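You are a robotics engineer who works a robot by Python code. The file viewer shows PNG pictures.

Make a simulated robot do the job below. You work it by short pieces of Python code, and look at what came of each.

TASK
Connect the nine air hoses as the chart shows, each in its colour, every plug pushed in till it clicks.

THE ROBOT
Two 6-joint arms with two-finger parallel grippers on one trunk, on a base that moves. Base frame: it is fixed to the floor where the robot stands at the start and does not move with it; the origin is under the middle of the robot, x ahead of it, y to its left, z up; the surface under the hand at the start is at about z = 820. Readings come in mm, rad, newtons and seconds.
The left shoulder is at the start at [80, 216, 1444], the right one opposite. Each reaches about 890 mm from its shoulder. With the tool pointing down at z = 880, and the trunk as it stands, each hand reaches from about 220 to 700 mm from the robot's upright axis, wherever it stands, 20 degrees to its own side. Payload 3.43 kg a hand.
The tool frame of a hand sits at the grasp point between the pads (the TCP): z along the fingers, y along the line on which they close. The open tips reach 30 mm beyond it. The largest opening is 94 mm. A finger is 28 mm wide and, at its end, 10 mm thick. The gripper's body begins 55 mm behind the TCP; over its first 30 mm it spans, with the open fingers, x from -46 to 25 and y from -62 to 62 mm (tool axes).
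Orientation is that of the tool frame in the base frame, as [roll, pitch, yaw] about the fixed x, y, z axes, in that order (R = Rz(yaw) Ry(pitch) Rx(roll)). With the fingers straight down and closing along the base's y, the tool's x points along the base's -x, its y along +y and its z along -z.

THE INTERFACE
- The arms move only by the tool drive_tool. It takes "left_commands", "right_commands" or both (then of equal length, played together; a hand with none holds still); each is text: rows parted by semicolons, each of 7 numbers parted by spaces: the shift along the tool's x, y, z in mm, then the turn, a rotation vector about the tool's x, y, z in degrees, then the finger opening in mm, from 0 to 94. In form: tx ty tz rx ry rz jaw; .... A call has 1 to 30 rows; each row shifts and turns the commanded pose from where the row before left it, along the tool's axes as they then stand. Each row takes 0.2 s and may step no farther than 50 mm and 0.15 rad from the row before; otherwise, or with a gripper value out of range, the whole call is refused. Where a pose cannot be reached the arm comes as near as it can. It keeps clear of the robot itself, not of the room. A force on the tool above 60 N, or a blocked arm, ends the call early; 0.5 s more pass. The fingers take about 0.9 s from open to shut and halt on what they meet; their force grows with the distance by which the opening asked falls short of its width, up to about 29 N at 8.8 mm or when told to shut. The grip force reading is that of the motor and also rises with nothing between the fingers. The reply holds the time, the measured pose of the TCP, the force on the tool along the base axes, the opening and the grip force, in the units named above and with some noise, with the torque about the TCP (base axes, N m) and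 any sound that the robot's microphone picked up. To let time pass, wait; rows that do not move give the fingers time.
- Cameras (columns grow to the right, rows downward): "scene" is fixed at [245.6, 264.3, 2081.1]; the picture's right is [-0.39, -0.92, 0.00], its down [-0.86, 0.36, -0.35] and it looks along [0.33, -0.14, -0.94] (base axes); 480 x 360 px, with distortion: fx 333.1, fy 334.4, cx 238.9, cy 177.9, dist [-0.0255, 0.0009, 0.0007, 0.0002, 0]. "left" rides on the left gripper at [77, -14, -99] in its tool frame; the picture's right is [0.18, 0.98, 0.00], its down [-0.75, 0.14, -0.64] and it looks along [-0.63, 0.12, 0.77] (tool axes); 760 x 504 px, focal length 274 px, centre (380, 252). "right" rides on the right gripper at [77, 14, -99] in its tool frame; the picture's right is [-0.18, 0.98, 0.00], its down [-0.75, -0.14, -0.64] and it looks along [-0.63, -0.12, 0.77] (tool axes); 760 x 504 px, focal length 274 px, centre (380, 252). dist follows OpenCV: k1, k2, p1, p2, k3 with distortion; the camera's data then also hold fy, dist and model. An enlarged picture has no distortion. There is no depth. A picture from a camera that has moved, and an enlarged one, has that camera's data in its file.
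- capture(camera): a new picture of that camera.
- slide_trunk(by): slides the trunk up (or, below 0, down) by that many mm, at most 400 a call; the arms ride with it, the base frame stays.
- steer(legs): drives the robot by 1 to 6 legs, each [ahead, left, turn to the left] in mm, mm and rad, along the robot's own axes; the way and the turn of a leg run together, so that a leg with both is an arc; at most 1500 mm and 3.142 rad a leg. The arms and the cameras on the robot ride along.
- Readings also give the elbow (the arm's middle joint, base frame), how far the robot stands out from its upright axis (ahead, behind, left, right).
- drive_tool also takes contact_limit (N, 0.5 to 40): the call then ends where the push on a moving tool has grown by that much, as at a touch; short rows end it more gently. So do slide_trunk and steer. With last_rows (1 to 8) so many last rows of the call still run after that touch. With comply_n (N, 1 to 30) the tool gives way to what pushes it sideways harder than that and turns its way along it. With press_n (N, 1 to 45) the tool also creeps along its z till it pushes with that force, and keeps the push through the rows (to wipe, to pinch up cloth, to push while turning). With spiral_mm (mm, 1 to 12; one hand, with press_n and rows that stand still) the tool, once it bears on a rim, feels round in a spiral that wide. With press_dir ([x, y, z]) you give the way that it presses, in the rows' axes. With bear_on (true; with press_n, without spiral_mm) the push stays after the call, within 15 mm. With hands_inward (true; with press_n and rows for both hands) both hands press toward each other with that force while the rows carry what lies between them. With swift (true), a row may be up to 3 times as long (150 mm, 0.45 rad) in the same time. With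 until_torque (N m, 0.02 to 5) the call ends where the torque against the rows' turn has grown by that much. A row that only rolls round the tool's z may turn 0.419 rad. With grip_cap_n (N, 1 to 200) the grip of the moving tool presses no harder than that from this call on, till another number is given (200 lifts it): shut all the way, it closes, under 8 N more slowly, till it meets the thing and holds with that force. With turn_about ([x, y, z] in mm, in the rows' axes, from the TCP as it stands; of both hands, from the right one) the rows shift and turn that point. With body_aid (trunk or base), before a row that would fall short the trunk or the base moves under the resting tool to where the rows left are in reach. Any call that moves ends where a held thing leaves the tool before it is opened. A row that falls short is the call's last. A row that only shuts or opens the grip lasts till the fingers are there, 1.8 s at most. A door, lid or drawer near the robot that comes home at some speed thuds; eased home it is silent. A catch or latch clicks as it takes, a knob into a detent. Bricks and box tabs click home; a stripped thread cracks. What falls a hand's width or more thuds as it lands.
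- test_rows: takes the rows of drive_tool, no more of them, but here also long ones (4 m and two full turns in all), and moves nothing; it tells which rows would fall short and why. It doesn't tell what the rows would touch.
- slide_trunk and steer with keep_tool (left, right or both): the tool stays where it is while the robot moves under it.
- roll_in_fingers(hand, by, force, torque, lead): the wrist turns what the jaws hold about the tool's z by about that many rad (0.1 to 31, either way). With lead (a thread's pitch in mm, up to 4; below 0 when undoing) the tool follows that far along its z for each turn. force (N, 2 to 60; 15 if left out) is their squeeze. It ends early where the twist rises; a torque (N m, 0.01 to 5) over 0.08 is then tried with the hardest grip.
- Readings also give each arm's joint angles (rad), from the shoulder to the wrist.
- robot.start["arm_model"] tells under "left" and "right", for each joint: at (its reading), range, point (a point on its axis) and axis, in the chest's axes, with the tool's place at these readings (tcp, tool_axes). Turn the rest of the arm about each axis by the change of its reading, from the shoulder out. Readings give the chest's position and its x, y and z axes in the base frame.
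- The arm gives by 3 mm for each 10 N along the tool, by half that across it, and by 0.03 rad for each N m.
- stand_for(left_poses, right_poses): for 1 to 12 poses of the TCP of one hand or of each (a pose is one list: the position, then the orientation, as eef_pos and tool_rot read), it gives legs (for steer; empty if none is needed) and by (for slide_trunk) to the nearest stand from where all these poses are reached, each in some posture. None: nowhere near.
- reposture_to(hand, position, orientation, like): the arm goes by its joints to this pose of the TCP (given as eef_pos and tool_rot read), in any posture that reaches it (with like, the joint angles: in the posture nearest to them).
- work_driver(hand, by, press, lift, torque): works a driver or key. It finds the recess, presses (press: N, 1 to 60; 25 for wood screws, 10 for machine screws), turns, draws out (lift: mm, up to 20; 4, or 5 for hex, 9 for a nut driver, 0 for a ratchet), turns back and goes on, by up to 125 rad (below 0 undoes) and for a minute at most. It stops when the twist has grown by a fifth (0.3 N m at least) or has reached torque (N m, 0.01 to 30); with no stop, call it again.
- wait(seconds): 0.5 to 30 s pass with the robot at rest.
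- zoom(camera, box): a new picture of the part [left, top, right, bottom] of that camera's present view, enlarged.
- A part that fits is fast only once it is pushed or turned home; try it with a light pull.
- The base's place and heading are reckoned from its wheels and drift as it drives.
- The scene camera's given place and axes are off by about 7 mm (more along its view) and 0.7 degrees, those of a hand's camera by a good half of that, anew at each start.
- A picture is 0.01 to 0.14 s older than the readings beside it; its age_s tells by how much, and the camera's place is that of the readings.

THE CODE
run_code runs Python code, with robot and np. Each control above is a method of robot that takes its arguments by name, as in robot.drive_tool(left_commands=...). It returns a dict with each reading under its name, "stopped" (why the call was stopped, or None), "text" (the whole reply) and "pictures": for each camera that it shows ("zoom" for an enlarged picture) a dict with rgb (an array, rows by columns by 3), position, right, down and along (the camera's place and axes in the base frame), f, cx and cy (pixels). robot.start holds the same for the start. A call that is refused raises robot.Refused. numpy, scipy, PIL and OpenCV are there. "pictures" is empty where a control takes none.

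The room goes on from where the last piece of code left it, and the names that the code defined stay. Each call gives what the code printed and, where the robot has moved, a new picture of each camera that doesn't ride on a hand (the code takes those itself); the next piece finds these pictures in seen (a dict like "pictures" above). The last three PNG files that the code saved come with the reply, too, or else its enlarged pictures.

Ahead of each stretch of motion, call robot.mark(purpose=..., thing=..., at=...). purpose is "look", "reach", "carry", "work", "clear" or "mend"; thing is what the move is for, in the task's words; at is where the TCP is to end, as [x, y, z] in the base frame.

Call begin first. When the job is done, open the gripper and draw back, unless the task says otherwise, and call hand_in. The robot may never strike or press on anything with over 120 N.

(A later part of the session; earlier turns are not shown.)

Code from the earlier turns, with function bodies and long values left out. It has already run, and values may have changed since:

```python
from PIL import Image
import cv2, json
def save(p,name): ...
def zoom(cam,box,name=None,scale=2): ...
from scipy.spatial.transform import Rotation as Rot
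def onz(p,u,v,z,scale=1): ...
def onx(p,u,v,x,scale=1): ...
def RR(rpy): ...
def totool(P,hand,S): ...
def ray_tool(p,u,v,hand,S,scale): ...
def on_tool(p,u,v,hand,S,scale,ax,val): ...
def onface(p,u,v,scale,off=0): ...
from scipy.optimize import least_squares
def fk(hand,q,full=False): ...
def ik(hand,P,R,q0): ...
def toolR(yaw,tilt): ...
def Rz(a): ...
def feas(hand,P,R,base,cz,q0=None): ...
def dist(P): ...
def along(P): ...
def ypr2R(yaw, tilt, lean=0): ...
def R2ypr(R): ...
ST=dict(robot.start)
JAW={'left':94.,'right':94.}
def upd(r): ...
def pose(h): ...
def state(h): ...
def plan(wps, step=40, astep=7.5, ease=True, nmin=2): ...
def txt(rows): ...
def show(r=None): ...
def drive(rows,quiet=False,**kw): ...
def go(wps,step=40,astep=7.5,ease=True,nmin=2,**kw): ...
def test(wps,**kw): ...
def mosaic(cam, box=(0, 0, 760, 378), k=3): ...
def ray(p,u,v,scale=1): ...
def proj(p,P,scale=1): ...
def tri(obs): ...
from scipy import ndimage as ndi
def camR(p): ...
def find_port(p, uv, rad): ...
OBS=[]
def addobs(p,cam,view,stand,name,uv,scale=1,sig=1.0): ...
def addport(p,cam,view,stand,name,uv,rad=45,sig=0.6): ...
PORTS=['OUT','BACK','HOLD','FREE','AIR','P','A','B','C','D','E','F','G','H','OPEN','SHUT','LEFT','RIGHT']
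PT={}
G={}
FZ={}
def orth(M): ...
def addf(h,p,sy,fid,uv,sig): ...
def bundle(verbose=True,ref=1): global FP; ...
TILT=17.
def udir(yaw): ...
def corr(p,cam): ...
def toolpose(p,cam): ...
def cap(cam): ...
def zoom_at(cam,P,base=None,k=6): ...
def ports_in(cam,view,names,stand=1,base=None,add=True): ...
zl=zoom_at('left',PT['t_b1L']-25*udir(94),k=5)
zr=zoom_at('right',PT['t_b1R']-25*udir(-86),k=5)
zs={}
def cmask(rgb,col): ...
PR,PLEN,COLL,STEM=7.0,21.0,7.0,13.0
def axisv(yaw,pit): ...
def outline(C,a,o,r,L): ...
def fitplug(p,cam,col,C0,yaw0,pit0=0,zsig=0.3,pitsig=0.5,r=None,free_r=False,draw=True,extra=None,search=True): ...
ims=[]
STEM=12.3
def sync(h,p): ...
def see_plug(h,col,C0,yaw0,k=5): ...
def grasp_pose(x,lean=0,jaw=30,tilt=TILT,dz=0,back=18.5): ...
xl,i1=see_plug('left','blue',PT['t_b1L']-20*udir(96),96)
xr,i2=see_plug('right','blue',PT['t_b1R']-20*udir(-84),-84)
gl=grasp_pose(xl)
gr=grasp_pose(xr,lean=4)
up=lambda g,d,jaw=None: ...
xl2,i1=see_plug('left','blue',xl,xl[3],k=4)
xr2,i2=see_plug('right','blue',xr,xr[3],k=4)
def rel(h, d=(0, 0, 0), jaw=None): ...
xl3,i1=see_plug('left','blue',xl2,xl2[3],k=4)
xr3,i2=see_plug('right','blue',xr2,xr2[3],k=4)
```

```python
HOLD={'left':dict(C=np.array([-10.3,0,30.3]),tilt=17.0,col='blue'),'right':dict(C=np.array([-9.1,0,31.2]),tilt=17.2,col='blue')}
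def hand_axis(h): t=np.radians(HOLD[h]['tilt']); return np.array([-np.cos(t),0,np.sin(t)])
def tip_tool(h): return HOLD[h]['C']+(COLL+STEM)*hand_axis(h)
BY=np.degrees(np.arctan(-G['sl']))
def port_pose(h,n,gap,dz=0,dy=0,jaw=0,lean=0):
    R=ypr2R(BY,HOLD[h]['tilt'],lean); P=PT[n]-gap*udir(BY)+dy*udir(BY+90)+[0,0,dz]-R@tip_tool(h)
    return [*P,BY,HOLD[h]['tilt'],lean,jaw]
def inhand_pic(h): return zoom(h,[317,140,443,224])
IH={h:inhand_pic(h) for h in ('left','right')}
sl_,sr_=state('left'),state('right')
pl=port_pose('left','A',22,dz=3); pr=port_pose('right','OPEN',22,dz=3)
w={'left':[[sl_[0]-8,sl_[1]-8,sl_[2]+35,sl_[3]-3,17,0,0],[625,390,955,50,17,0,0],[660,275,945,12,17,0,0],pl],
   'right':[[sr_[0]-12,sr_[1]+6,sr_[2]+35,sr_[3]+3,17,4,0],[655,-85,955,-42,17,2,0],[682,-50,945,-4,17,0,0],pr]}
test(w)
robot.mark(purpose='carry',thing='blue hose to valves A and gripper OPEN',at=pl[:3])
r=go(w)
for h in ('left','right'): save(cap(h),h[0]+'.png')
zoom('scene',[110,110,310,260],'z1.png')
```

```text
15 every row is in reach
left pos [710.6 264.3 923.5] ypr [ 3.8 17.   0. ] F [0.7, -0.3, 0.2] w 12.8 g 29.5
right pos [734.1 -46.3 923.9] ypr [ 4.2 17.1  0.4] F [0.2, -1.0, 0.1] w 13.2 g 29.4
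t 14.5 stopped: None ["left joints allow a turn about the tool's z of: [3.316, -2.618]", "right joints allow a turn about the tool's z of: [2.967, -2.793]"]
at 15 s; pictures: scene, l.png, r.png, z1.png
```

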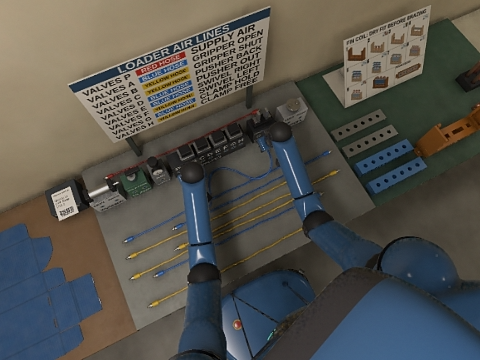

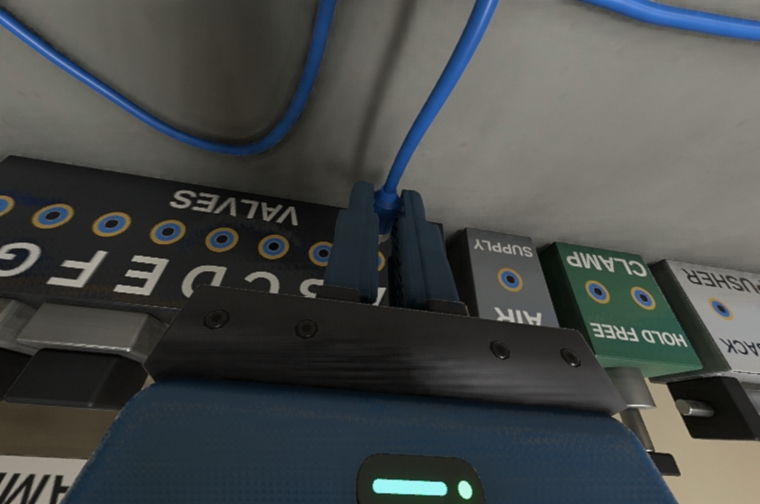

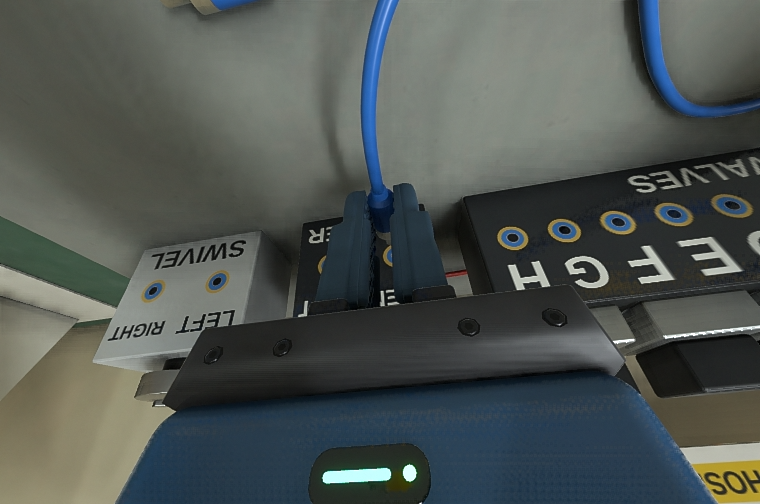

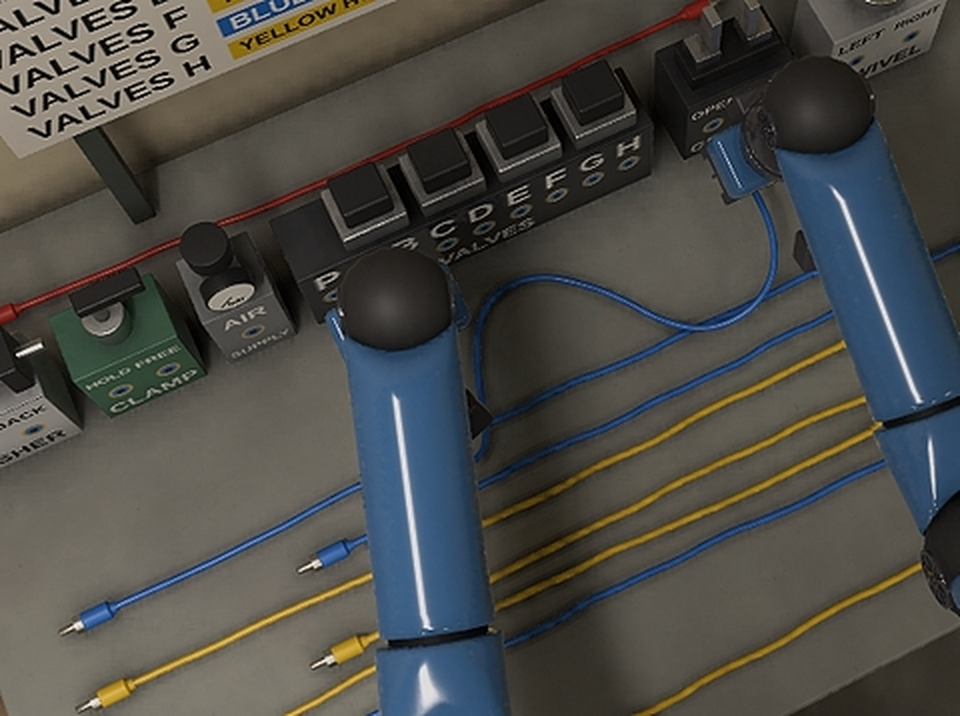

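```python
VS=np.array([1.,1.,1.,1.5,1.5,1.5])
ports_in('left','L3',['G','F','E','D','C','AIR','FREE','HOLD','BACK']); ports_in('right','R3',['RIGHT','LEFT','H','G','F','E','D'])
bundle(); print({k:v.round(1).tolist() for k,v in G['views'].items()})
IH2={h:inhand_pic(h) for h in ('left','right')}
def draw_inhand(h,p):
    c=corr(p,h); P,R=toolpose(p,h); C=P+R@HOLD[h]['C']; a=R@hand_axis(h); im=(255*(np.asarray(p['rgb'])/255.)**0.7).astype(np.uint8)
    e1=R[:,1]; e2=np.cross(a,e1); t=np.linspace(0,6.283,30)
    for s_,r_,cl in ((0,7,(0,255,0)),(COLL,7,(255,0,255)),(COLL+STEM,3,(255,0,0)),(-PLEN,7,(255,255,0)),(-PLEN-8,4,(255,255,0))):
        for u,v in proj(c,C+s_*a+r_*(np.cos(t)[:,None]*e1+np.sin(t)[:,None]*e2)): cv2.circle(im,(int(round(u)),int(round(v))),1,cl,-1)
    return im
Image.fromarray(np.vstack([np.hstack([draw_inhand(h,D[h]) for h in ('left','right')]) for D in (IH,IH2)])).save('z1.png')
```

```text
L3 G off (left,up) -0.80 -0.79 dia 13.85 14.03
L3 F off (left,up) -0.83 -0.80 dia 13.88 14.02
L3 E off (left,up) -0.85 -0.82 dia 13.87 14.04
L3 D off (left,up) -0.80 -0.86 dia 13.87 14.04
L3 C off (left,up) -0.75 -0.86 dia 13.92 14.03
L3 AIR off (left,up) 0.57 -1.01 dia 13.96 14.05
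L3 FREE off (left,up) 1.29 -1.08 dia 13.93 14.10
L3 HOLD off (left,up) 1.72 -1.10 dia 13.91 14.10
L3 BACK off (left,up) 2.77 -1.15 dia 13.90 14.08
R3 RIGHT off (left,up) -0.86 0.26 dia 13.96 14.08
R3 LEFT off (left,up) -0.03 0.31 dia 13.99 14.26
R3 H off (left,up) 1.83 -0.03 dia 14.01 14.11
R3 G off (left,up) 2.03 -0.03 dia 13.99 14.09
R3 F off (left,up) 2.21 -0.07 dia 14.01 14.12
R3 E off (left,up) 2.35 -0.09 dia 13.95 14.15
R3 D off (left,up) 2.50 -0.13 dia 13.94 14.13
left [-1.7  0.4  2.4  1.5 -2.5 -1.7] +- [0.2 0.8 0.9 2.3 1.3 0.9]
right [-2.7 -0.1 -0.2 -1.2  7.2  2.3] +- [0.2 0.8 0.9 2.4 1.1 0.9]
scene [-1.3 -4.5 -3.4 -5.6 -4.4 -6.8] +- [4.4 5.  2.  3.8 3.3 1.9]
{'zt': 851.126, 'zp': 894.832, 'zs': 857.281, 'x0': 789.319, 'sl': -0.071, 'pitch': 32.898} [1.3 1.2 1.3] {0: array([-0.3, -0.9,  1. ])} rms 0.37 0.33 cost 26.6
[[13.7, 47.4, 29.3], [-13.5, 47.5, 29.2], [13.9, 50.9, 29.3], [24.3, 39.1, -64.2], [24.3, 21.4, -64.2]]
big []
{'L0': [-0.2, 0.1, 0.6, -0.0, -0.4, 0.2], 'L1': [0.0, 0.3, -0.2, -0.0, 1.0, -0.9], 'L2': [0.5, -0.0, -0.1, 0.0, 0.2, -0.0], 'L3': [0.6, 0.6, 0.1, -0.1, -0.8, 0.4], 'R0': [0.1, -0.3, -0.6, 0.1, 1.1, -0.4], 'R1': [-0.5, 0.5, 0.4, -0.7, -0.9, -0.6], 'R2': [-1.1, -0.3, -0.7, 0.4, -0.8, 0.2], 'R3': [-0.8, -0.2, 1.0, 0.2, 0.1, 0.7]}
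at 15 s; pictures: z1.png
```

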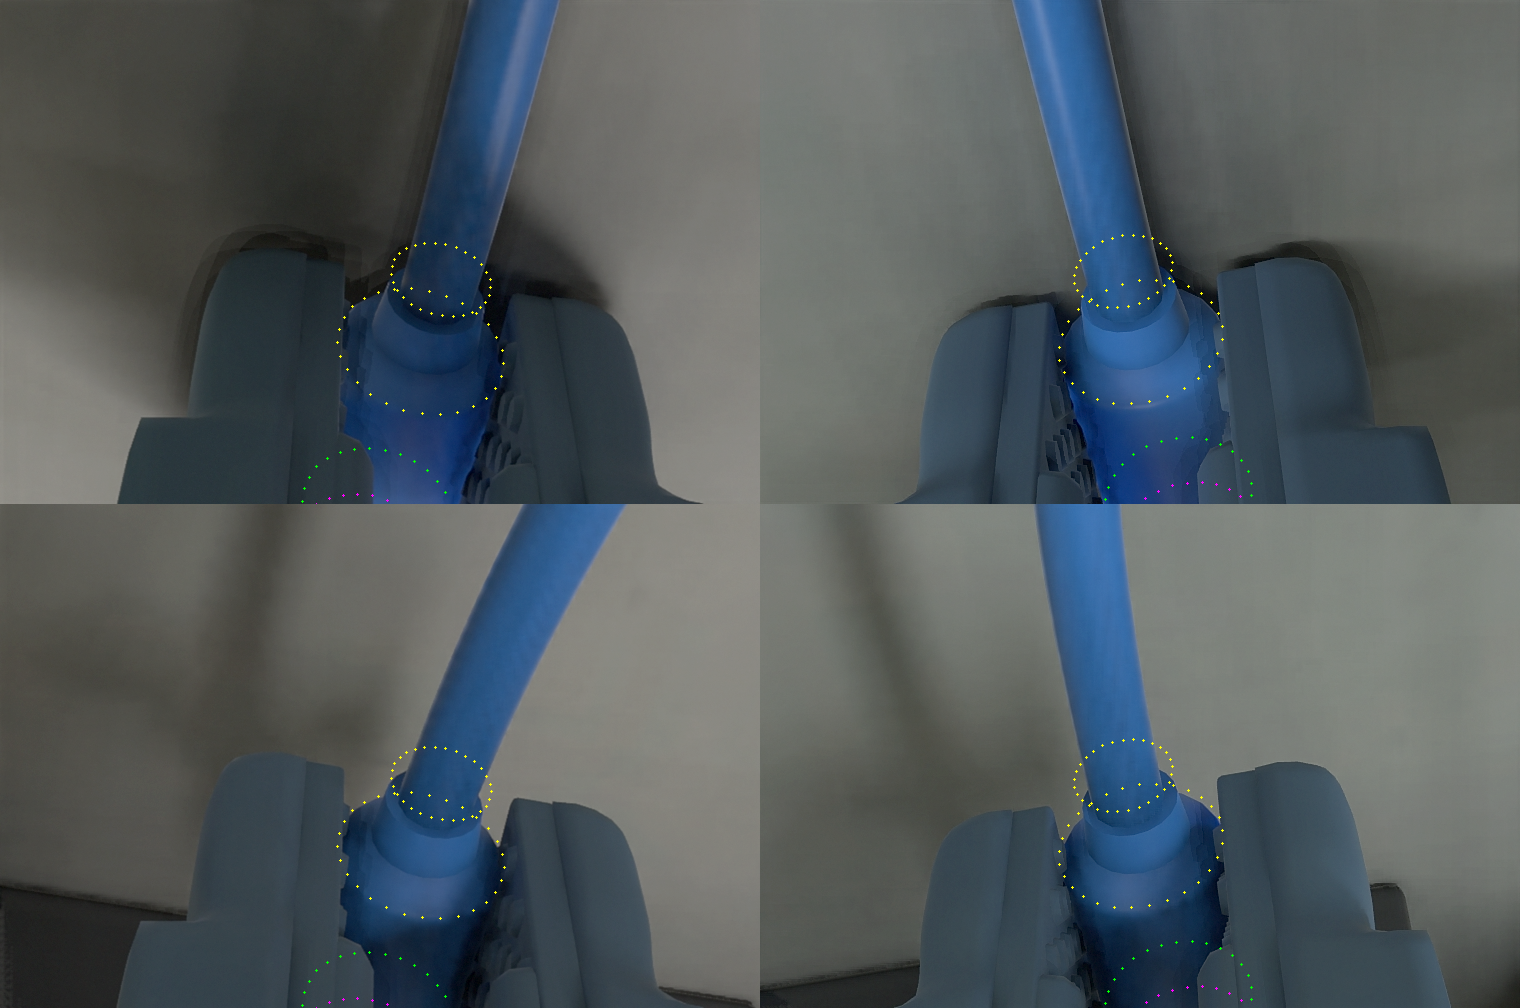

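```python
def inhand_pic(h): return zoom(h,[317,178,443,262])
def sync_view(h,view):
    o=[o for o in OBS if o[1]==view][0]; v=G['views'][view]; R=orth(o[5])
    p={'position':o[4]+R@v[:3]}; R2=R@Rot.from_rotvec(v[3:]/1000).as_matrix(); p['right'],p['down'],p['along']=R2.T; sync(h,p)
sync_view('left','L3'); sync_view('right','R3'); BY=np.degrees(np.arctan(-G['sl']))
def tip_err(h,n):
    P,R=pose(h); d=P+R@tip_tool(h)-PT[n]; return np.array([d@udir(BY),d@udir(BY+90),d[2]])
print(tip_err('left','A'),tip_err('right','OPEN'))
KEEP={h:state(h) for h in ('left','right')}
IH2={h:inhand_pic(h) for h in ('left','right')}
robot.mark(purpose='work',thing='blue hose plug into valves A',at=port_pose('left','A',-12.3)[:3])
wp=[port_pose('left','A',g) for g in (8,2,-7)]
r=go({'left':wp},step=4.5,ease=False,contact_limit=8)
print(tip_err('left','A'),ST['left_wrist_torque'])
p=inhand_pic('left')
Image.fromarray(np.hstack([draw_inhand('left',IH2['left']),draw_inhand('left',p)])).save('z1.png')
save(cap('right'),'r.png')
```

```text
[-23.8  -1.6   2.5] [-23.   -1.1   3.8]
left pos [737.9 266.  921. ] ypr [ 3.8 16.7 -0.1] F [-6.3, -0.6, 1.5] w 12.8 g 29.2
right pos [732.  -46.5 924.7] ypr [ 4.1 17.2  0.3] F [-0.9, 0.0, -1.1] w 13.2 g 28.7
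t 16.4 stopped: None ["left joints allow a turn about the tool's z of: [3.316, -2.618]"]
[ 5.4 -0.6  0. ] [0.01, 0.09, -0.01]
at 16 s; pictures: scene, z1.png, r.png
```

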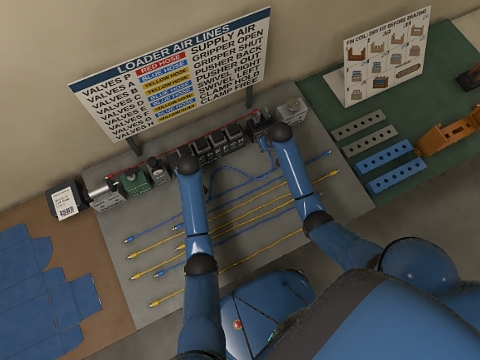

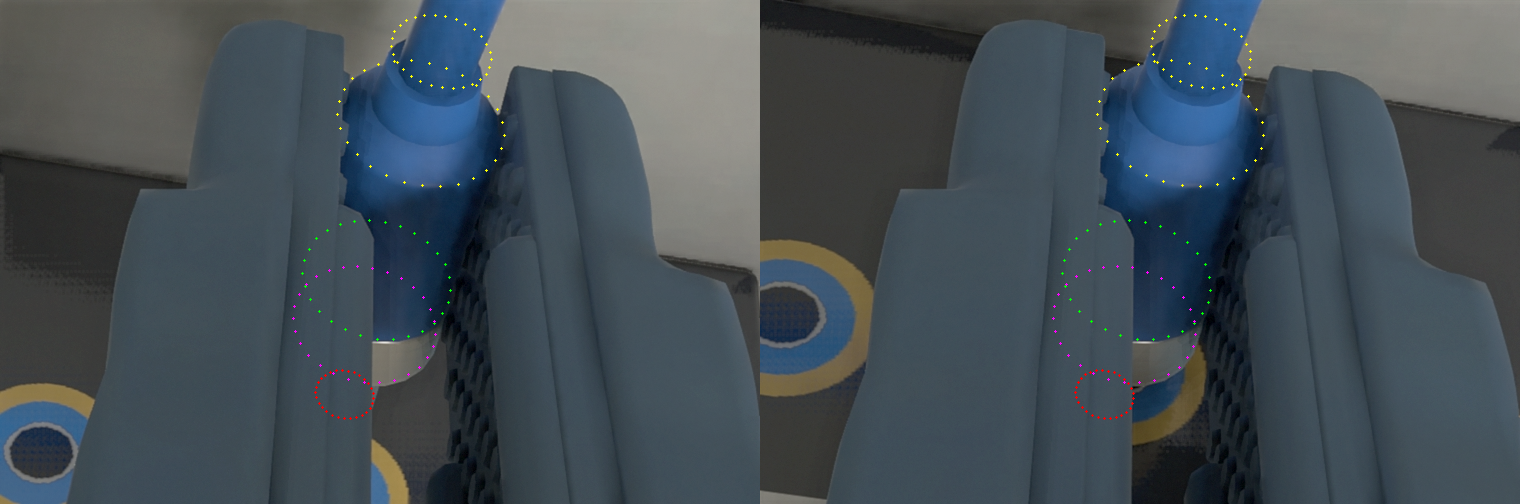

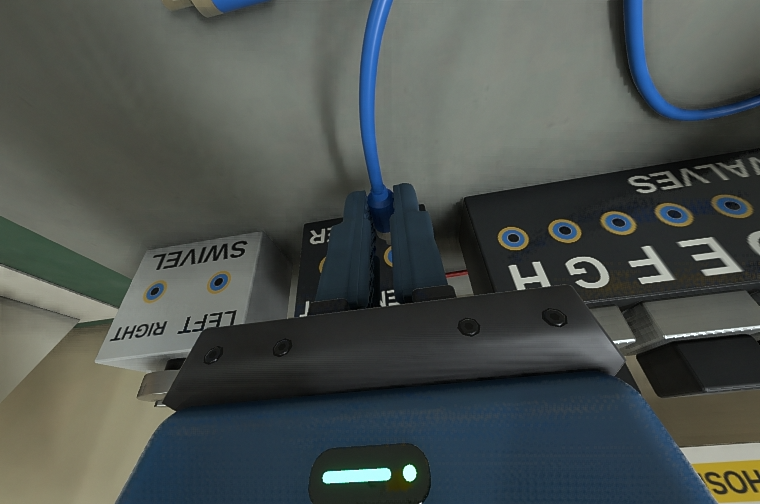

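```python
def push(h,d,n=3): return [rel(h,udir(BY)*d/n) for i in range(n)]
r=drive({'left':push('left',9.5,4)},contact_limit=22)
print(r['text']); print(tip_err('left','A'),ST['left_wrist_torque'])
p=inhand_pic('left')
Image.fromarray(np.hstack([draw_inhand('left',IH2['left']),draw_inhand('left',p)])).save('z1.png')
```

```text
left pos [743.8 267.2 921. ] ypr [ 3.8 16.3  0. ] F [-11.5, -0.8, 2.2] w 12.8 g 28.7
right pos [731.5 -46.3 925.1] ypr [ 4.1 17.2  0.3] F [-0.8, -0.4, -0.2] w 13.2 g 28.8
t 17.7 stopped: None ["left joints allow a turn about the tool's z of: [3.142, -2.618]", 'heard: snap']
clock: 17.7
left_eef_pos: [743.8, 267.2, 921.0]
left_tool_rot: [3.141, 0.284, -3.076]
left_ft_force: [-11.5, -0.8, 2.2]
left_wrist_torque: [-0.01, 0.25, -0.02]
left_gripper_width: 12.8
left_grip_force: 28.7
left_joint angles: [-0.284, 0.618, 0.0, 1.126, -0.08, -1.471, 0.286]
left_elbow: [376.1, 331.7, 1098.3]
right_eef_pos: [731.5, -46.3, 925.1]
right_tool_rot: [3.136, 0.301, -3.071]
right_ft_force: [-0.8, -0.4, -0.2]
right_wrist_torque: [0.0, 0.01, 0.06]
right_gripper_width: 13.2
right_grip_force: 28.8
right_joint angles: [0.079, 0.443, 0.0, 1.429, 0.033, -1.574, -0.084]
right_elbow: [359.5, -47.8, 1062.6]
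left joints allow a turn about the tool's z of: [3.142, -2.618]
trunk travel left (down, up): [-705.0, 135.0]
robot x, y, heading: [76.4, 168.2, 0.061]
stands out: [700.0, 404.0, 344.0, 351.0]
chest position: [75.2, 165.4, 1372.2]
chest axes: [[0.9981, 0.0614, 0.0013], [-0.0614, 0.9981, 0.0], [-0.0013, -0.0001, 1.0]]
heard: snap
[11.2  0.3 -0.3] [-0.01, 0.25, -0.02]
at 18 s; pictures: scene, z1.png
```

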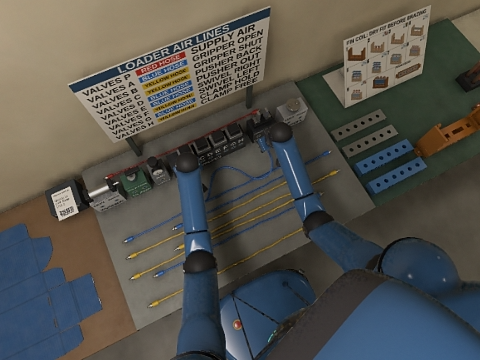

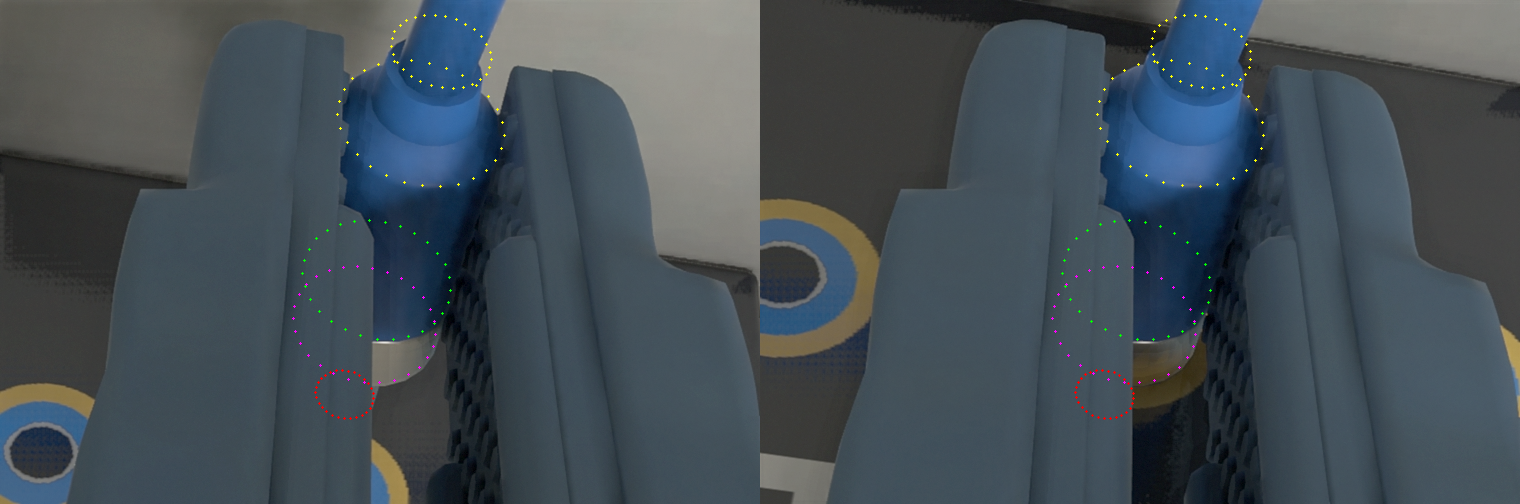

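```python
r=drive({'left':push('left',-7.5,2)+[rel('left'),rel('left')]})
print(tip_err('left','A'),ST['left_wrist_torque'])
p2=inhand_pic('left')
Image.fromarray(np.hstack([draw_inhand('left',p),draw_inhand('left',p2)])).save('z1.png')
```

```text
left pos [743.5 266.9 921. ] ypr [ 3.9 17.3 -0. ] F [4.0, 0.1, -1.2] w 12.8 g 29.1
right pos [734.9 -46.2 924.5] ypr [ 4.2 17.2  0.4] F [0.0, -0.3, 0.6] w 13.2 g 28.9
t 18.6 stopped: None ["left joints allow a turn about the tool's z of: [3.316, -2.618]"]
[11.4  0.1  0.4] [-0.01, -0.05, -0.04]
at 19 s; pictures: scene, z1.png
```

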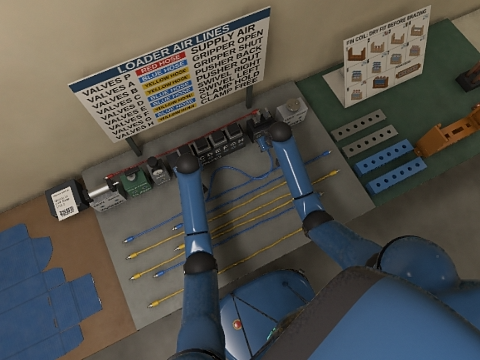

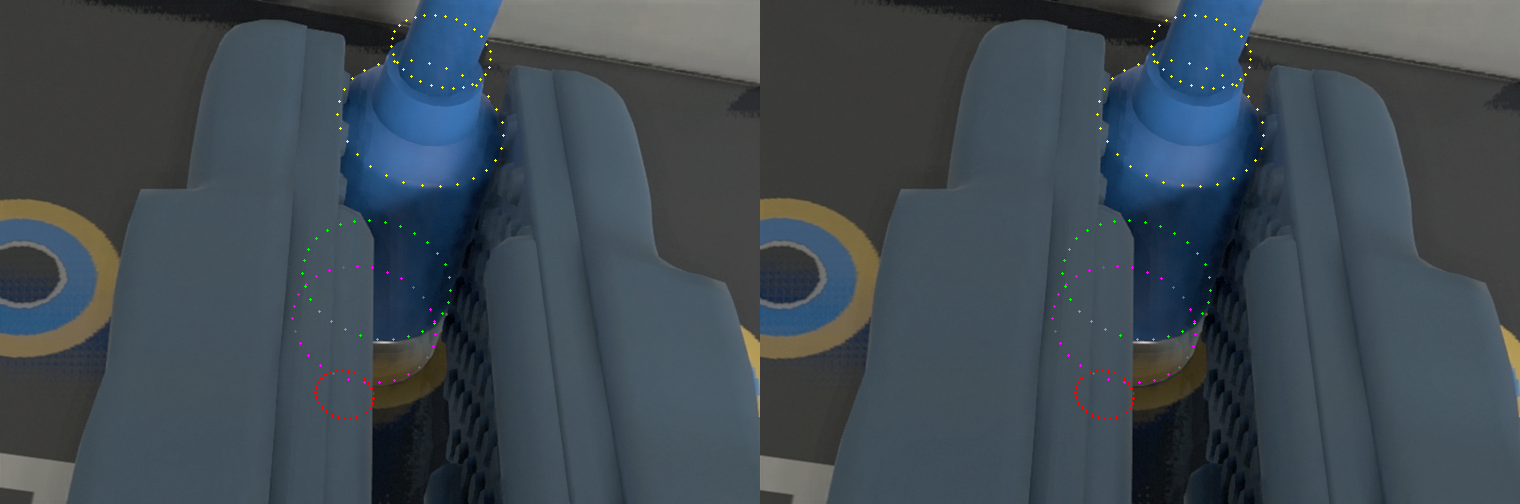

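```python
r=drive({'left':push('left',-2.3,1)+[rel('left'),rel('left')]})
print(tip_err('left','A'))
p3=inhand_pic('left')
Image.fromarray(np.hstack([draw_inhand('left',p2),draw_inhand('left',p3)])).save('z1.png')
if ST['left_ft_force'][0]>6.5:
    robot.mark(purpose='clear',thing='blue hose plug in valves A',at=pose('left')[0].tolist())
    r=drive({'left':push('left',4.0,1)+[rel('left',jaw=22)]})
    n0=len(OBS); ports_in('right','R4',['RIGHT','LEFT','H','G','F','E','D']); bundle(False); sync_view('right','R4'); print(tip_err('right','OPEN'))
    save(cap('left'),'l.png')
```

```text
left pos [743.4 266.9 920.9] ypr [ 3.9 17.5 -0.2] F [9.2, -0.5, -2.1] w 12.8 g 29.5
right pos [733.9 -46.8 924.3] ypr [ 4.2 17.1  0.4] F [0.1, -0.1, 1.1] w 13.2 g 29.6
t 19.3 stopped: None ["left joints allow a turn about the tool's z of: [3.316, -2.618]"]
[11.3 -0.   0.4]
left pos [743.4 266.9 921.4] ypr [ 3.8 16.9  0.2] F [0.1, -0.7, 1.0] w 21.8 g 0.0
right pos [732.6 -46.3 924.5] ypr [ 4.2 17.2  0.4] F [0.2, -1.3, 0.5] w 13.2 g 29.2
t 20.4 stopped: None ["left joints allow a turn about the tool's z of: [3.316, -2.618]"]
R4 RIGHT off (left,up) 2.19 0.21 dia 13.76 13.85
R4 LEFT off (left,up) 1.86 0.32 dia 13.81 14.01
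R4 H off (left,up) 0.39 0.37 dia 13.83 13.92
R4 G off (left,up) 0.22 0.39 dia 13.85 13.92
R4 F off (left,up) 0.03 0.42 dia 13.84 13.96
R4 E off (left,up) -0.14 0.43 dia 13.84 13.93
R4 D off (left,up) -0.31 0.46 dia 13.78 13.96
[-22.9  -1.5   3. ]
at 20 s; pictures: scene, z1.png, l.png
```

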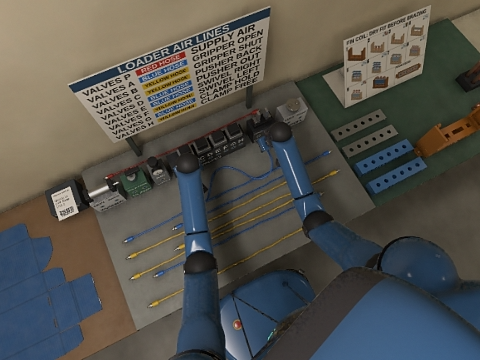

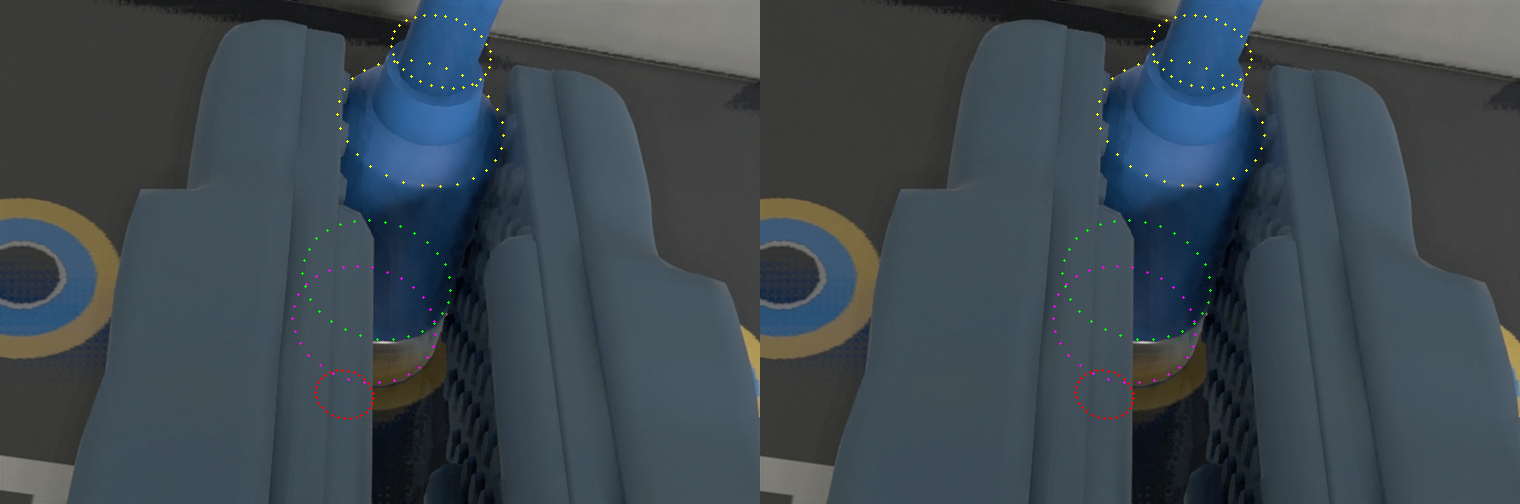

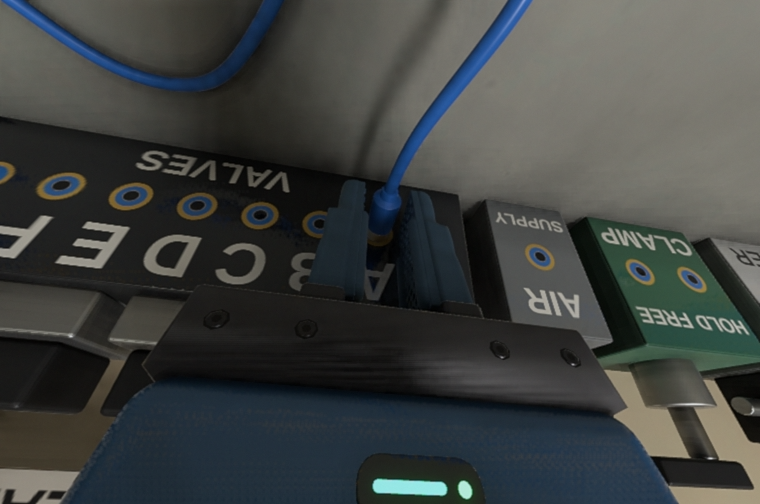

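```python
robot.mark(purpose='work',thing='blue hose plug into gripper OPEN',at=port_pose('right','OPEN',-11.4)[:3])
wp=[port_pose('right','OPEN',g) for g in (9,2,-16.5)]
r=go({'right':wp},step=4.0,ease=False,contact_limit=18)
print(tip_err('right','OPEN'),ST['right_wrist_torque'])
p=inhand_pic('right')
Image.fromarray(np.hstack([draw_inhand('right',IH2['right']),draw_inhand('right',p)])).save('z1.png')
```

```text
left pos [742.4 267.4 921.7] ypr [ 3.8 17.1  0.1] F [0.5, 1.0, -0.8] w 21.8 g 0.0
right pos [766.3 -41.6 922. ] ypr [ 4.3 16.2 -0. ] F [-13.6, -0.4, 3.1] w 13.2 g 29.4
t 22.9 stopped: None ["right joints allow a turn about the tool's z of: [2.967, -2.793]", 'heard: snap']
[10.7  0.6 -0.7] [0.0, 0.28, 0.06]
at 23 s; pictures: scene, z1.png
```

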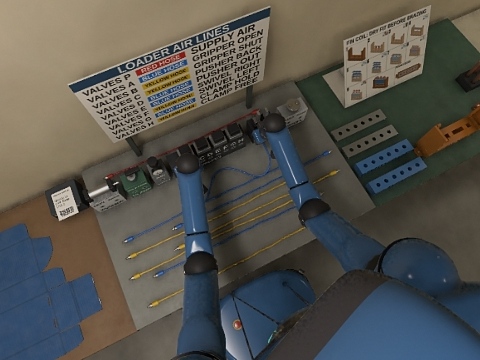

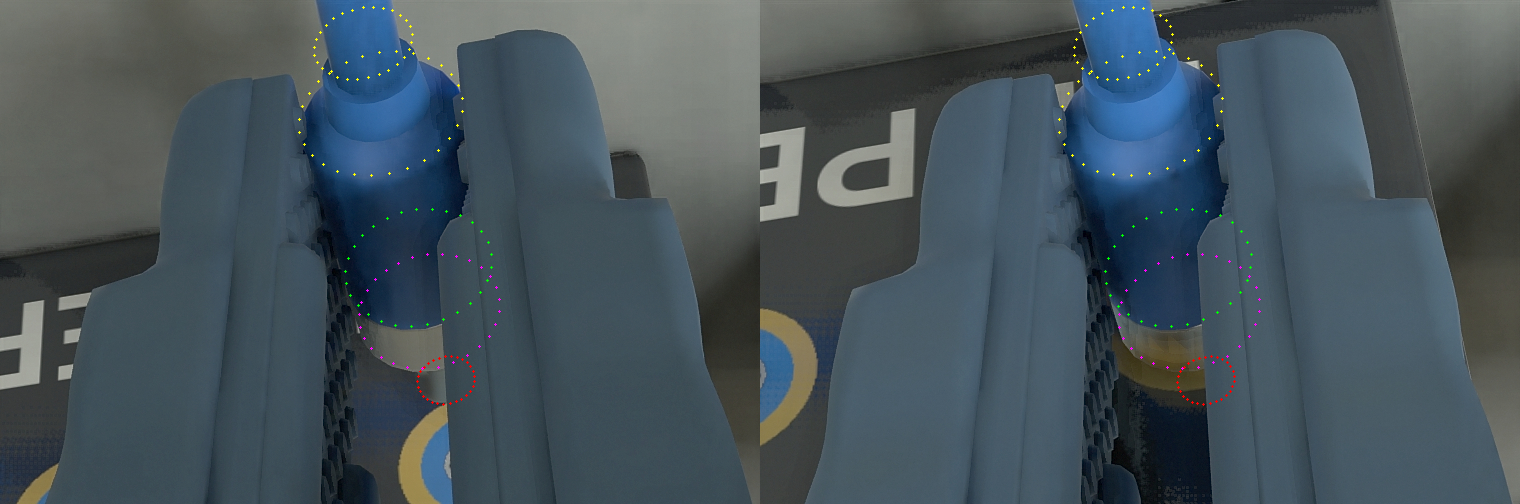

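```python
DONE=['A']
def check_release(h,n,jaw=21):
    F0=-np.array(ST[h+'_ft_force'])@udir(BY); d0=tip_err(h,n)[0]
    r=drive({h:push(h,-(F0+8.5)*0.45,2)+[rel(h),rel(h)]},quiet=True)
    F=np.array(ST[h+'_ft_force'])@udir(BY); print(h,n,'pull %.1f N, depth %.1f -> %.1f'%(F,d0,tip_err(h,n)[0]),r['stopped'],[l for l in r['text'].split('\n') if 'heard' in l])
    if F<6.8: print('NOT HELD?'); return False
    robot.mark(purpose='clear',thing='hose plug in '+n,at=pose(h)[0].tolist())
    r=drive({h:push(h,F*0.45,1)+[rel(h,jaw=jaw)]},quiet=True); DONE.append(n); return True
def pre_of(name,yaw,z=925,jaw=30,lean=0):
    P=PT['t_'+name]-38*udir(yaw); return [P[0],P[1],z,yaw,TILT,lean,jaw]
def off_port(h,dz=32):
    s=state(h); return [*(s[:3]-8*udir(BY)+[0,0,dz]),*s[3:7]]
def mid(a,b,f,z,jaw=None):
    m=np.array(a)*(1-f)+np.array(b)*f; m[2]=z
    if jaw is not None: m[6]=jaw
    return list(m)
def to_pre(gl,gr,thing,z=962,dry=False):
    w={}
    for h,g in (('left',gl),('right',gr)):
        a=off_port(h); w[h]=[a,mid(a,g,0.5,z),g]
    test(w)
    if dry: return
    robot.mark(purpose='reach',thing=thing,at=gl[:3]); return go(w)
if check_release('right','OPEN'):
    r=to_pre(pre_of('b2L',94),pre_of('b2R',-86),'blue hose for valves D to pusher OUT')
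    xl,i1=see_plug('left','blue',PT['t_b2L']-19*udir(94),94); xr,i2=see_plug('right','blue',PT['t_b2R']-19*udir(-86),-86)
    Image.fromarray(np.hstack([i1,i2])).save('z1.png'); zoom('scene',[100,100,340,280],'z2.png')
```

```text
right OPEN pull 6.0 N, depth 10.7 -> 10.8 None []
NOT HELD?
at 24 s; pictures: scene
```

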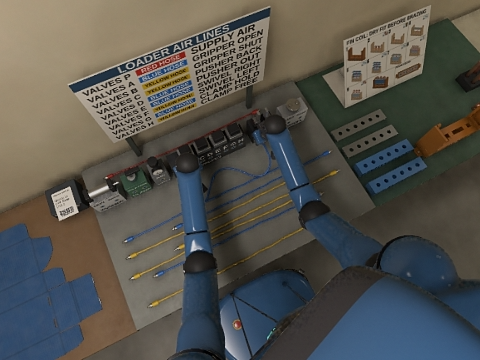

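```python
def check_release(h,n,jaw=21):
    F0=-np.array(ST[h+'_ft_force'])@udir(BY); d0=tip_err(h,n)[0]
    r=drive({h:push(h,-(F0+9.5)*0.5,2)+[rel(h),rel(h)]},quiet=True)
    F=np.array(ST[h+'_ft_force'])@udir(BY); print(h,n,'pull %.1f N, depth %.1f -> %.1f'%(F,d0,tip_err(h,n)[0]),r['stopped'],[l for l in r['text'].split('\n') if 'heard' in l])
    if F<6.8: print('NOT HELD?'); return False
    robot.mark(purpose='clear',thing='hose plug in '+n,at=pose(h)[0].tolist())
    r=drive({h:push(h,F*0.48,1)+[rel(h,jaw=jaw)]},quiet=True); DONE.append(n); return True
if check_release('right','OPEN'):
    r=to_pre(pre_of('b2L',94),pre_of('b2R',-86),'blue hose for valves D to pusher OUT')
    xl,i1=see_plug('left','blue',PT['t_b2L']-19*udir(94),94); xr,i2=see_plug('right','blue',PT['t_b2R']-19*udir(-86),-86)
    Image.fromarray(np.hstack([i1,i2])).save('z1.png'); zoom('scene',[100,100,340,280],'z2.png')
```

```text
right OPEN pull 10.5 N, depth 10.8 -> 10.7 None []
17 every row is in reach
left pos [601.4 551.  922.6] ypr [94.4 17.1 -0.5] F [0.2, 0.4, -0.7] w 29.9 g 0.1
right pos [651.6 -77.6 922.9] ypr [-86.   16.9   0.3] F [-1.3, 0.2, -0.6] w 29.3 g 0.1
t 29.9 stopped: None ["left joints allow a turn about the tool's z of: [4.189, -1.571]", "right joints allow a turn about the tool's z of: [1.396, -4.363]"]
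left plug [601.34, 568.35, 857.71, 94.65, 0.18] err 0.83 2.06
right plug [652.27, -96.49, 858.09, -85.43, 0.06] err 0.35 0.87
at 30 s; pictures: scene, z1.png, z2.png
```

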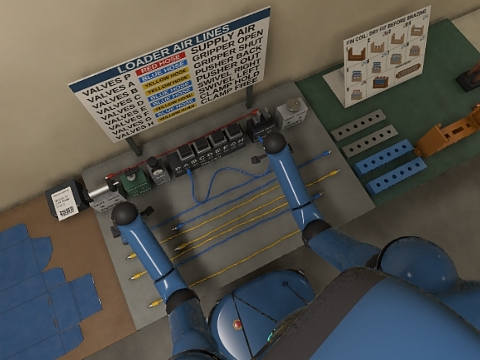

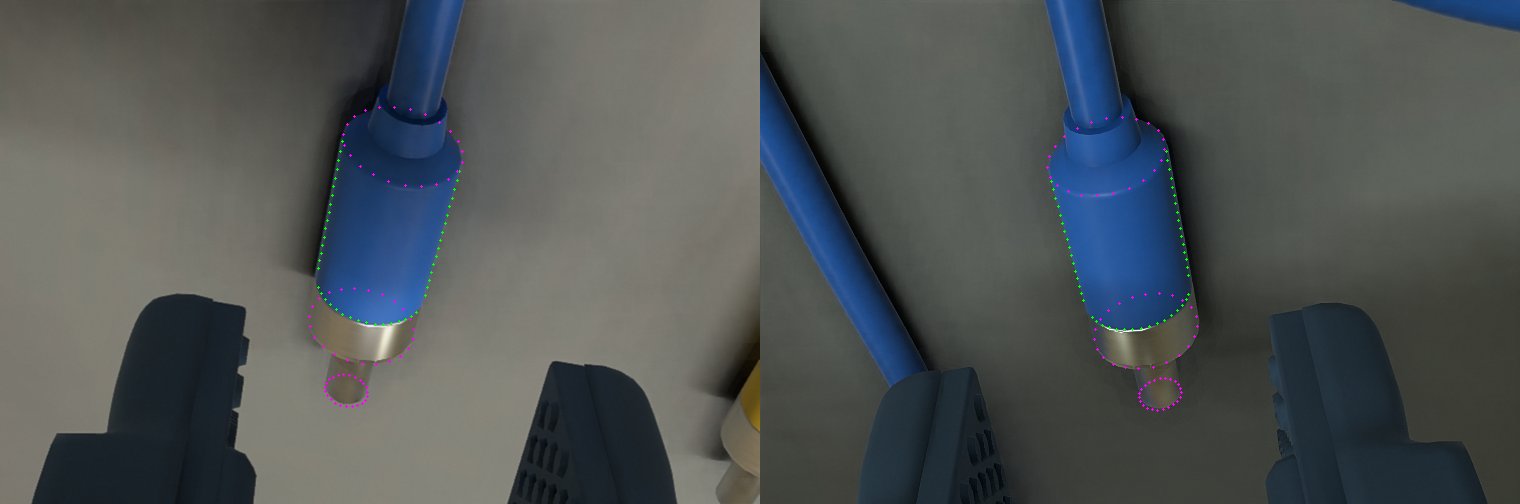

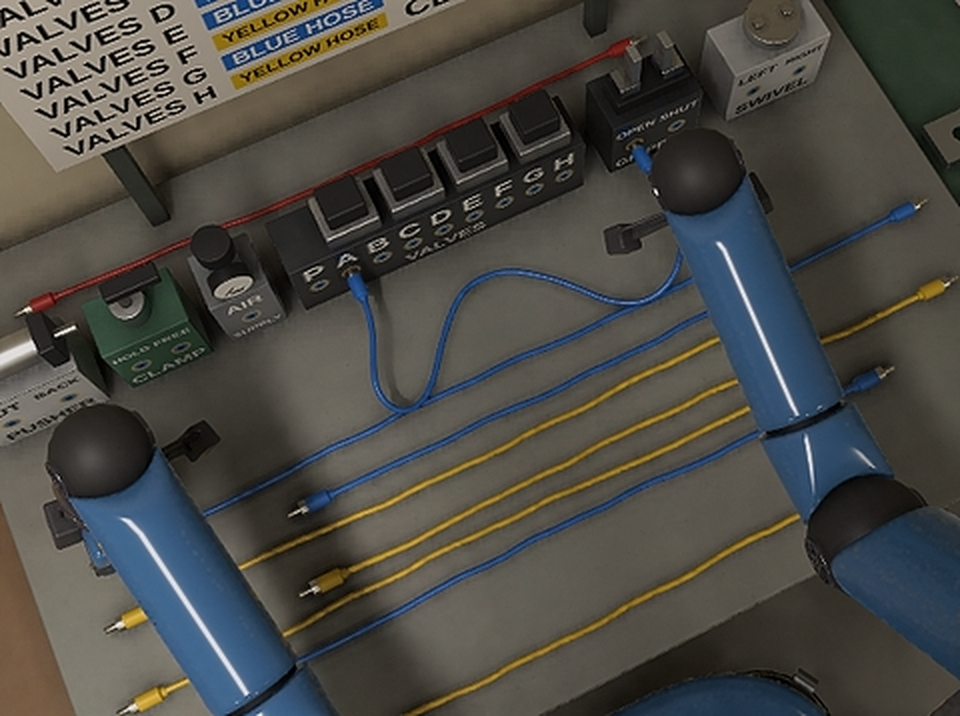

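```python
def refine_hold(h,p):
    # slide the in-hand model along its axis till its colour/collar arc meets the seen one
    col=HOLD[h]['col']; m=cmask(p['rgb'],col); c=corr(p,h); P,R=toolpose(p,h); a=R@hand_axis(h); e1=R[:,1]; e2=np.cross(a,e1)
    if e2@(c['position']-P)<0: e2=-e2
    cols=range(384,408,3) if h=='left' else range(398,425,3); out=[]
    g=cv2.GaussianBlur(np.asarray(p['rgb']).astype(np.float32),(0,0),0.8); sat=(g.max(2)-g.min(2))/(g.max(2)+10)
    for u in cols:
        def arc(s):
            t=np.linspace(-1.2,1.2,40); uv=proj(c,P+R@HOLD[h]['C']+s*a+7*(np.cos(t)[:,None]*e2+np.sin(t)[:,None]*e1)); o=np.argsort(uv[:,0]); return np.interp(u,uv[o,0],uv[o,1])
        v0=int(arc(0)); seg=sat[v0-30:v0+30,u]; d=np.diff(seg); k=np.argmin(d); v=v0-30+k+0.5
        out.append((v-arc(0))/(arc(1)-arc(0)))
    return float(np.median(out)),float(np.std(out))
def grasp(xs,col,thing,jaw=24,leans=None):
    w={}; g={}
    for h,x in xs.items():
        g[h]=grasp_pose(x,lean=(leans or {}).get(h,0),jaw=jaw,dz=-0.7); w[h]=[up(g[h],14),g[h]]
        R=ypr2R(*g[h][3:6]); HOLD[h]=dict(C=R.T@(x[:3]-np.array(g[h][:3]))*[1,0,1],tilt=g[h][4],col=col)
    rows,S=plan(w,step=13)
    for h in rows: rows[h].append(np.r_[np.zeros(6),0.])
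    robot.mark(purpose='reach',thing=thing,at=[float(v) for v in next(iter(g.values()))[:3]])
    r=drive(rows); ims=[]
    for h in xs:
        p=inhand_pic(h); IH[h]=p; s,sd=refine_hold(h,p); print(h,'axial fix %.2f (sd %.2f)'%(s,sd),HOLD[h]['C'])
        if abs(s)<2.5 and sd<0.5: HOLD[h]['C']=HOLD[h]['C']+s*hand_axis(h)
        ims.append(draw_inhand(h,p))
    Image.fromarray(np.hstack(ims)).save('z1.png'); return r
print([refine_hold(h,IH2[h]) for h in ('left','right')])
r=grasp({'left':xl,'right':xr},'blue','blue hose for valves D to pusher OUT')
```

```text
[(0.3510318966861241, 0.08881203883511073), (0.5769438893360597, 0.08079681434221303)]
left pos [601.7 549.5 883.9] ypr [94.4 16.8  0.3] F [0.1, 0.2, 0.2] w 13.2 g 28.9
right pos [654.1 -78.7 883.4] ypr [-85.6  17.1  -0.3] F [0.6, 0.4, 0.2] w 12.9 g 28.7
t 32.0 stopped: None ["left joints allow a turn about the tool's z of: [4.363, -1.571]", "right joints allow a turn about the tool's z of: [1.396, -4.363]"]
left axial fix 0.89 (sd 0.05) [-10.2  -0.   30.1]
right axial fix 0.31 (sd 0.06) [-10.2   0.   30.1]
at 32 s; pictures: scene, z1.png
```

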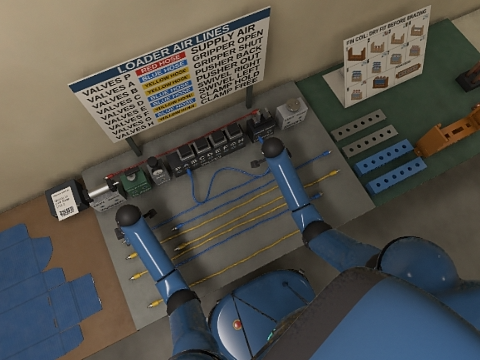

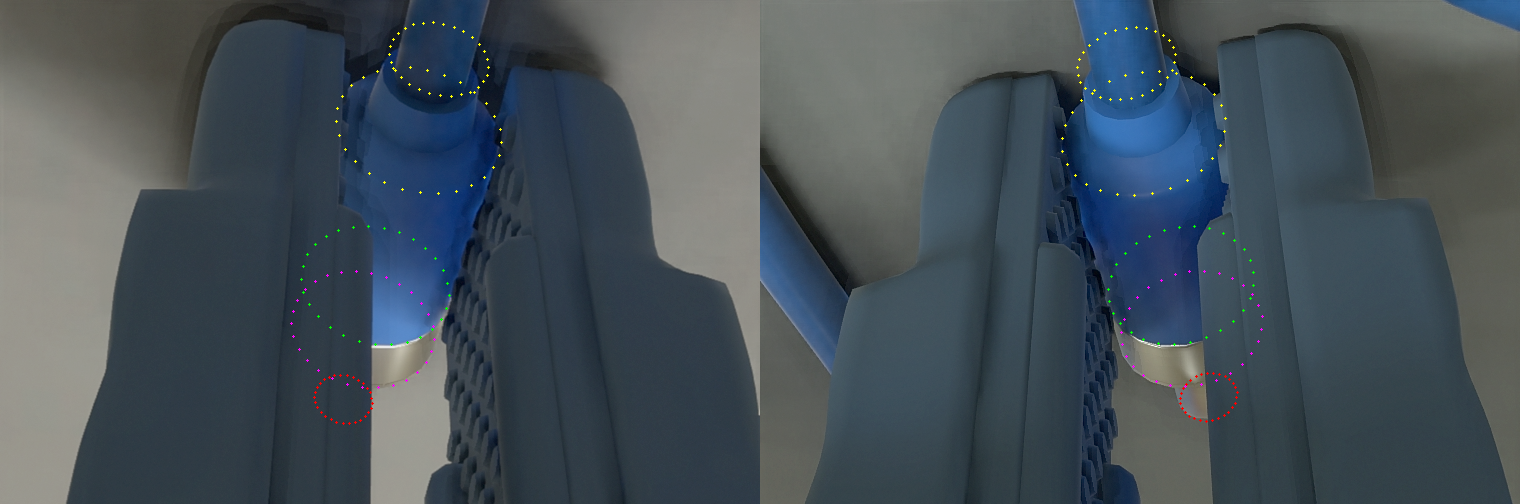

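```python
VN=[10]
def locate(h,names=None):
    VN[0]+=1; view=h[0].upper()+str(VN[0]); P,_=pose(h); base=cap(h); c=corr(base,h); Pt,Rt=toolpose(base,h)
    if names is None:
        names=[]
        for n in PORTS:
            if n in DONE: continue
            u,v=proj(c,PT[n]); q=Rt.T@(PT[n]-Pt)
            if 15<u<745 and 10<v<300 and abs(u-380)>55 and abs(PT[n][1]-P[1])<330: names.append(n)
    n0=len(OBS)
    import io,contextlib
    buf=io.StringIO()
    with contextlib.redirect_stdout(buf): ports_in(h,view,names,stand=CURSTAND,base=base)
    print(h,'ports used',[o[3] for o in OBS[n0:]]); return view
CURSTAND=1
def locate_both(hs,names=None):
    vs={h:locate(h,names) for h in hs}; bundle(False)
    for h,v in vs.items(): sync_view(h,v); print(h,'view fix',G['views'][v].round(1))
def carry(nl,nr,thing,back=25,zc=990,xmid=None,dry=False):
    pl=port_pose('left',nl,20,dz=2); pr=port_pose('right',nr,20,dz=2); w={}
    for h,g,sg in (('left',pl,1),('right',pr,-1)):
        s=state(h); g=np.array(g)
        a=s.copy(); a[:3]+=-back*udir(BY)-sg*8*udir(BY+90)+[0,0,38]; a[3]-=sg*3
        b=s+(g-s)*0.45; b[0]=s[0]+(g[0]-s[0])*0.15-back*0.5 if xmid is None else xmid; b[2]=zc; b[3]=s[3]+(g[3]-s[3])*0.42
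        c=s+(g-s)*0.93; c[0]=g[0]-42; c[2]=g[2]+(zc-g[2])*0.6; c[3]=s[3]+(g[3]-s[3])*0.9
        w[h]=[a,b,c,g]
    test(w)
    if dry: return w
    robot.mark(purpose='carry',thing=thing,at=[float(v) for v in pl[:3]]); r=go(w)
    after_carry(nl,nr); return r
def after_carry(nl,nr):
    locate_both(('left','right')); ims=[]
    for h,n in (('left',nl),('right',nr)):
        p=inhand_pic(h); print(h,n,'tip',tip_err(h,n),'shift in fingers %.2f (sd %.2f)'%refine_hold(h,p)); ims.append(np.vstack([draw_inhand(h,p),cap(h)['rgb']]))
    Image.fromarray(np.hstack(ims)).save('z1.png'); zoom('scene',[80,100,340,295],'z2.png')
r=carry('OUT','D','blue hose to valves D and pusher OUT')
```

```text
15 every row is in reach
left pos [688.8 607.6 922.7] ypr [ 4.5 17.   0. ] F [0.0, -0.2, -0.7] w 13.2 g 29.0
right pos [717.3 165.1 921.6] ypr [ 4.2 17.   0. ] F [-0.4, -0.7, -0.7] w 12.9 g 29.4
t 35.5 stopped: None ["left joints allow a turn about the tool's z of: [2.618, -3.316]", "right joints allow a turn about the tool's z of: [2.618, -3.316]"]
left ports used ['BACK', 'HOLD', 'FREE']
right ports used ['AIR', 'P', 'B', 'F', 'G', 'H']
left view fix [ 0.2  0.2 -0.1 -0.1 -0.   0.1]
right view fix [-0.7  0.1  0.   0.  -0.4  0.6]
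left OUT tip [-20.6  -0.6   2. ] shift in fingers -0.05 (sd 0.08)
right D tip [-23.5   0.3   2.8] shift in fingers 0.33 (sd 0.05)
at 36 s; pictures: scene, z1.png, z2.png
```

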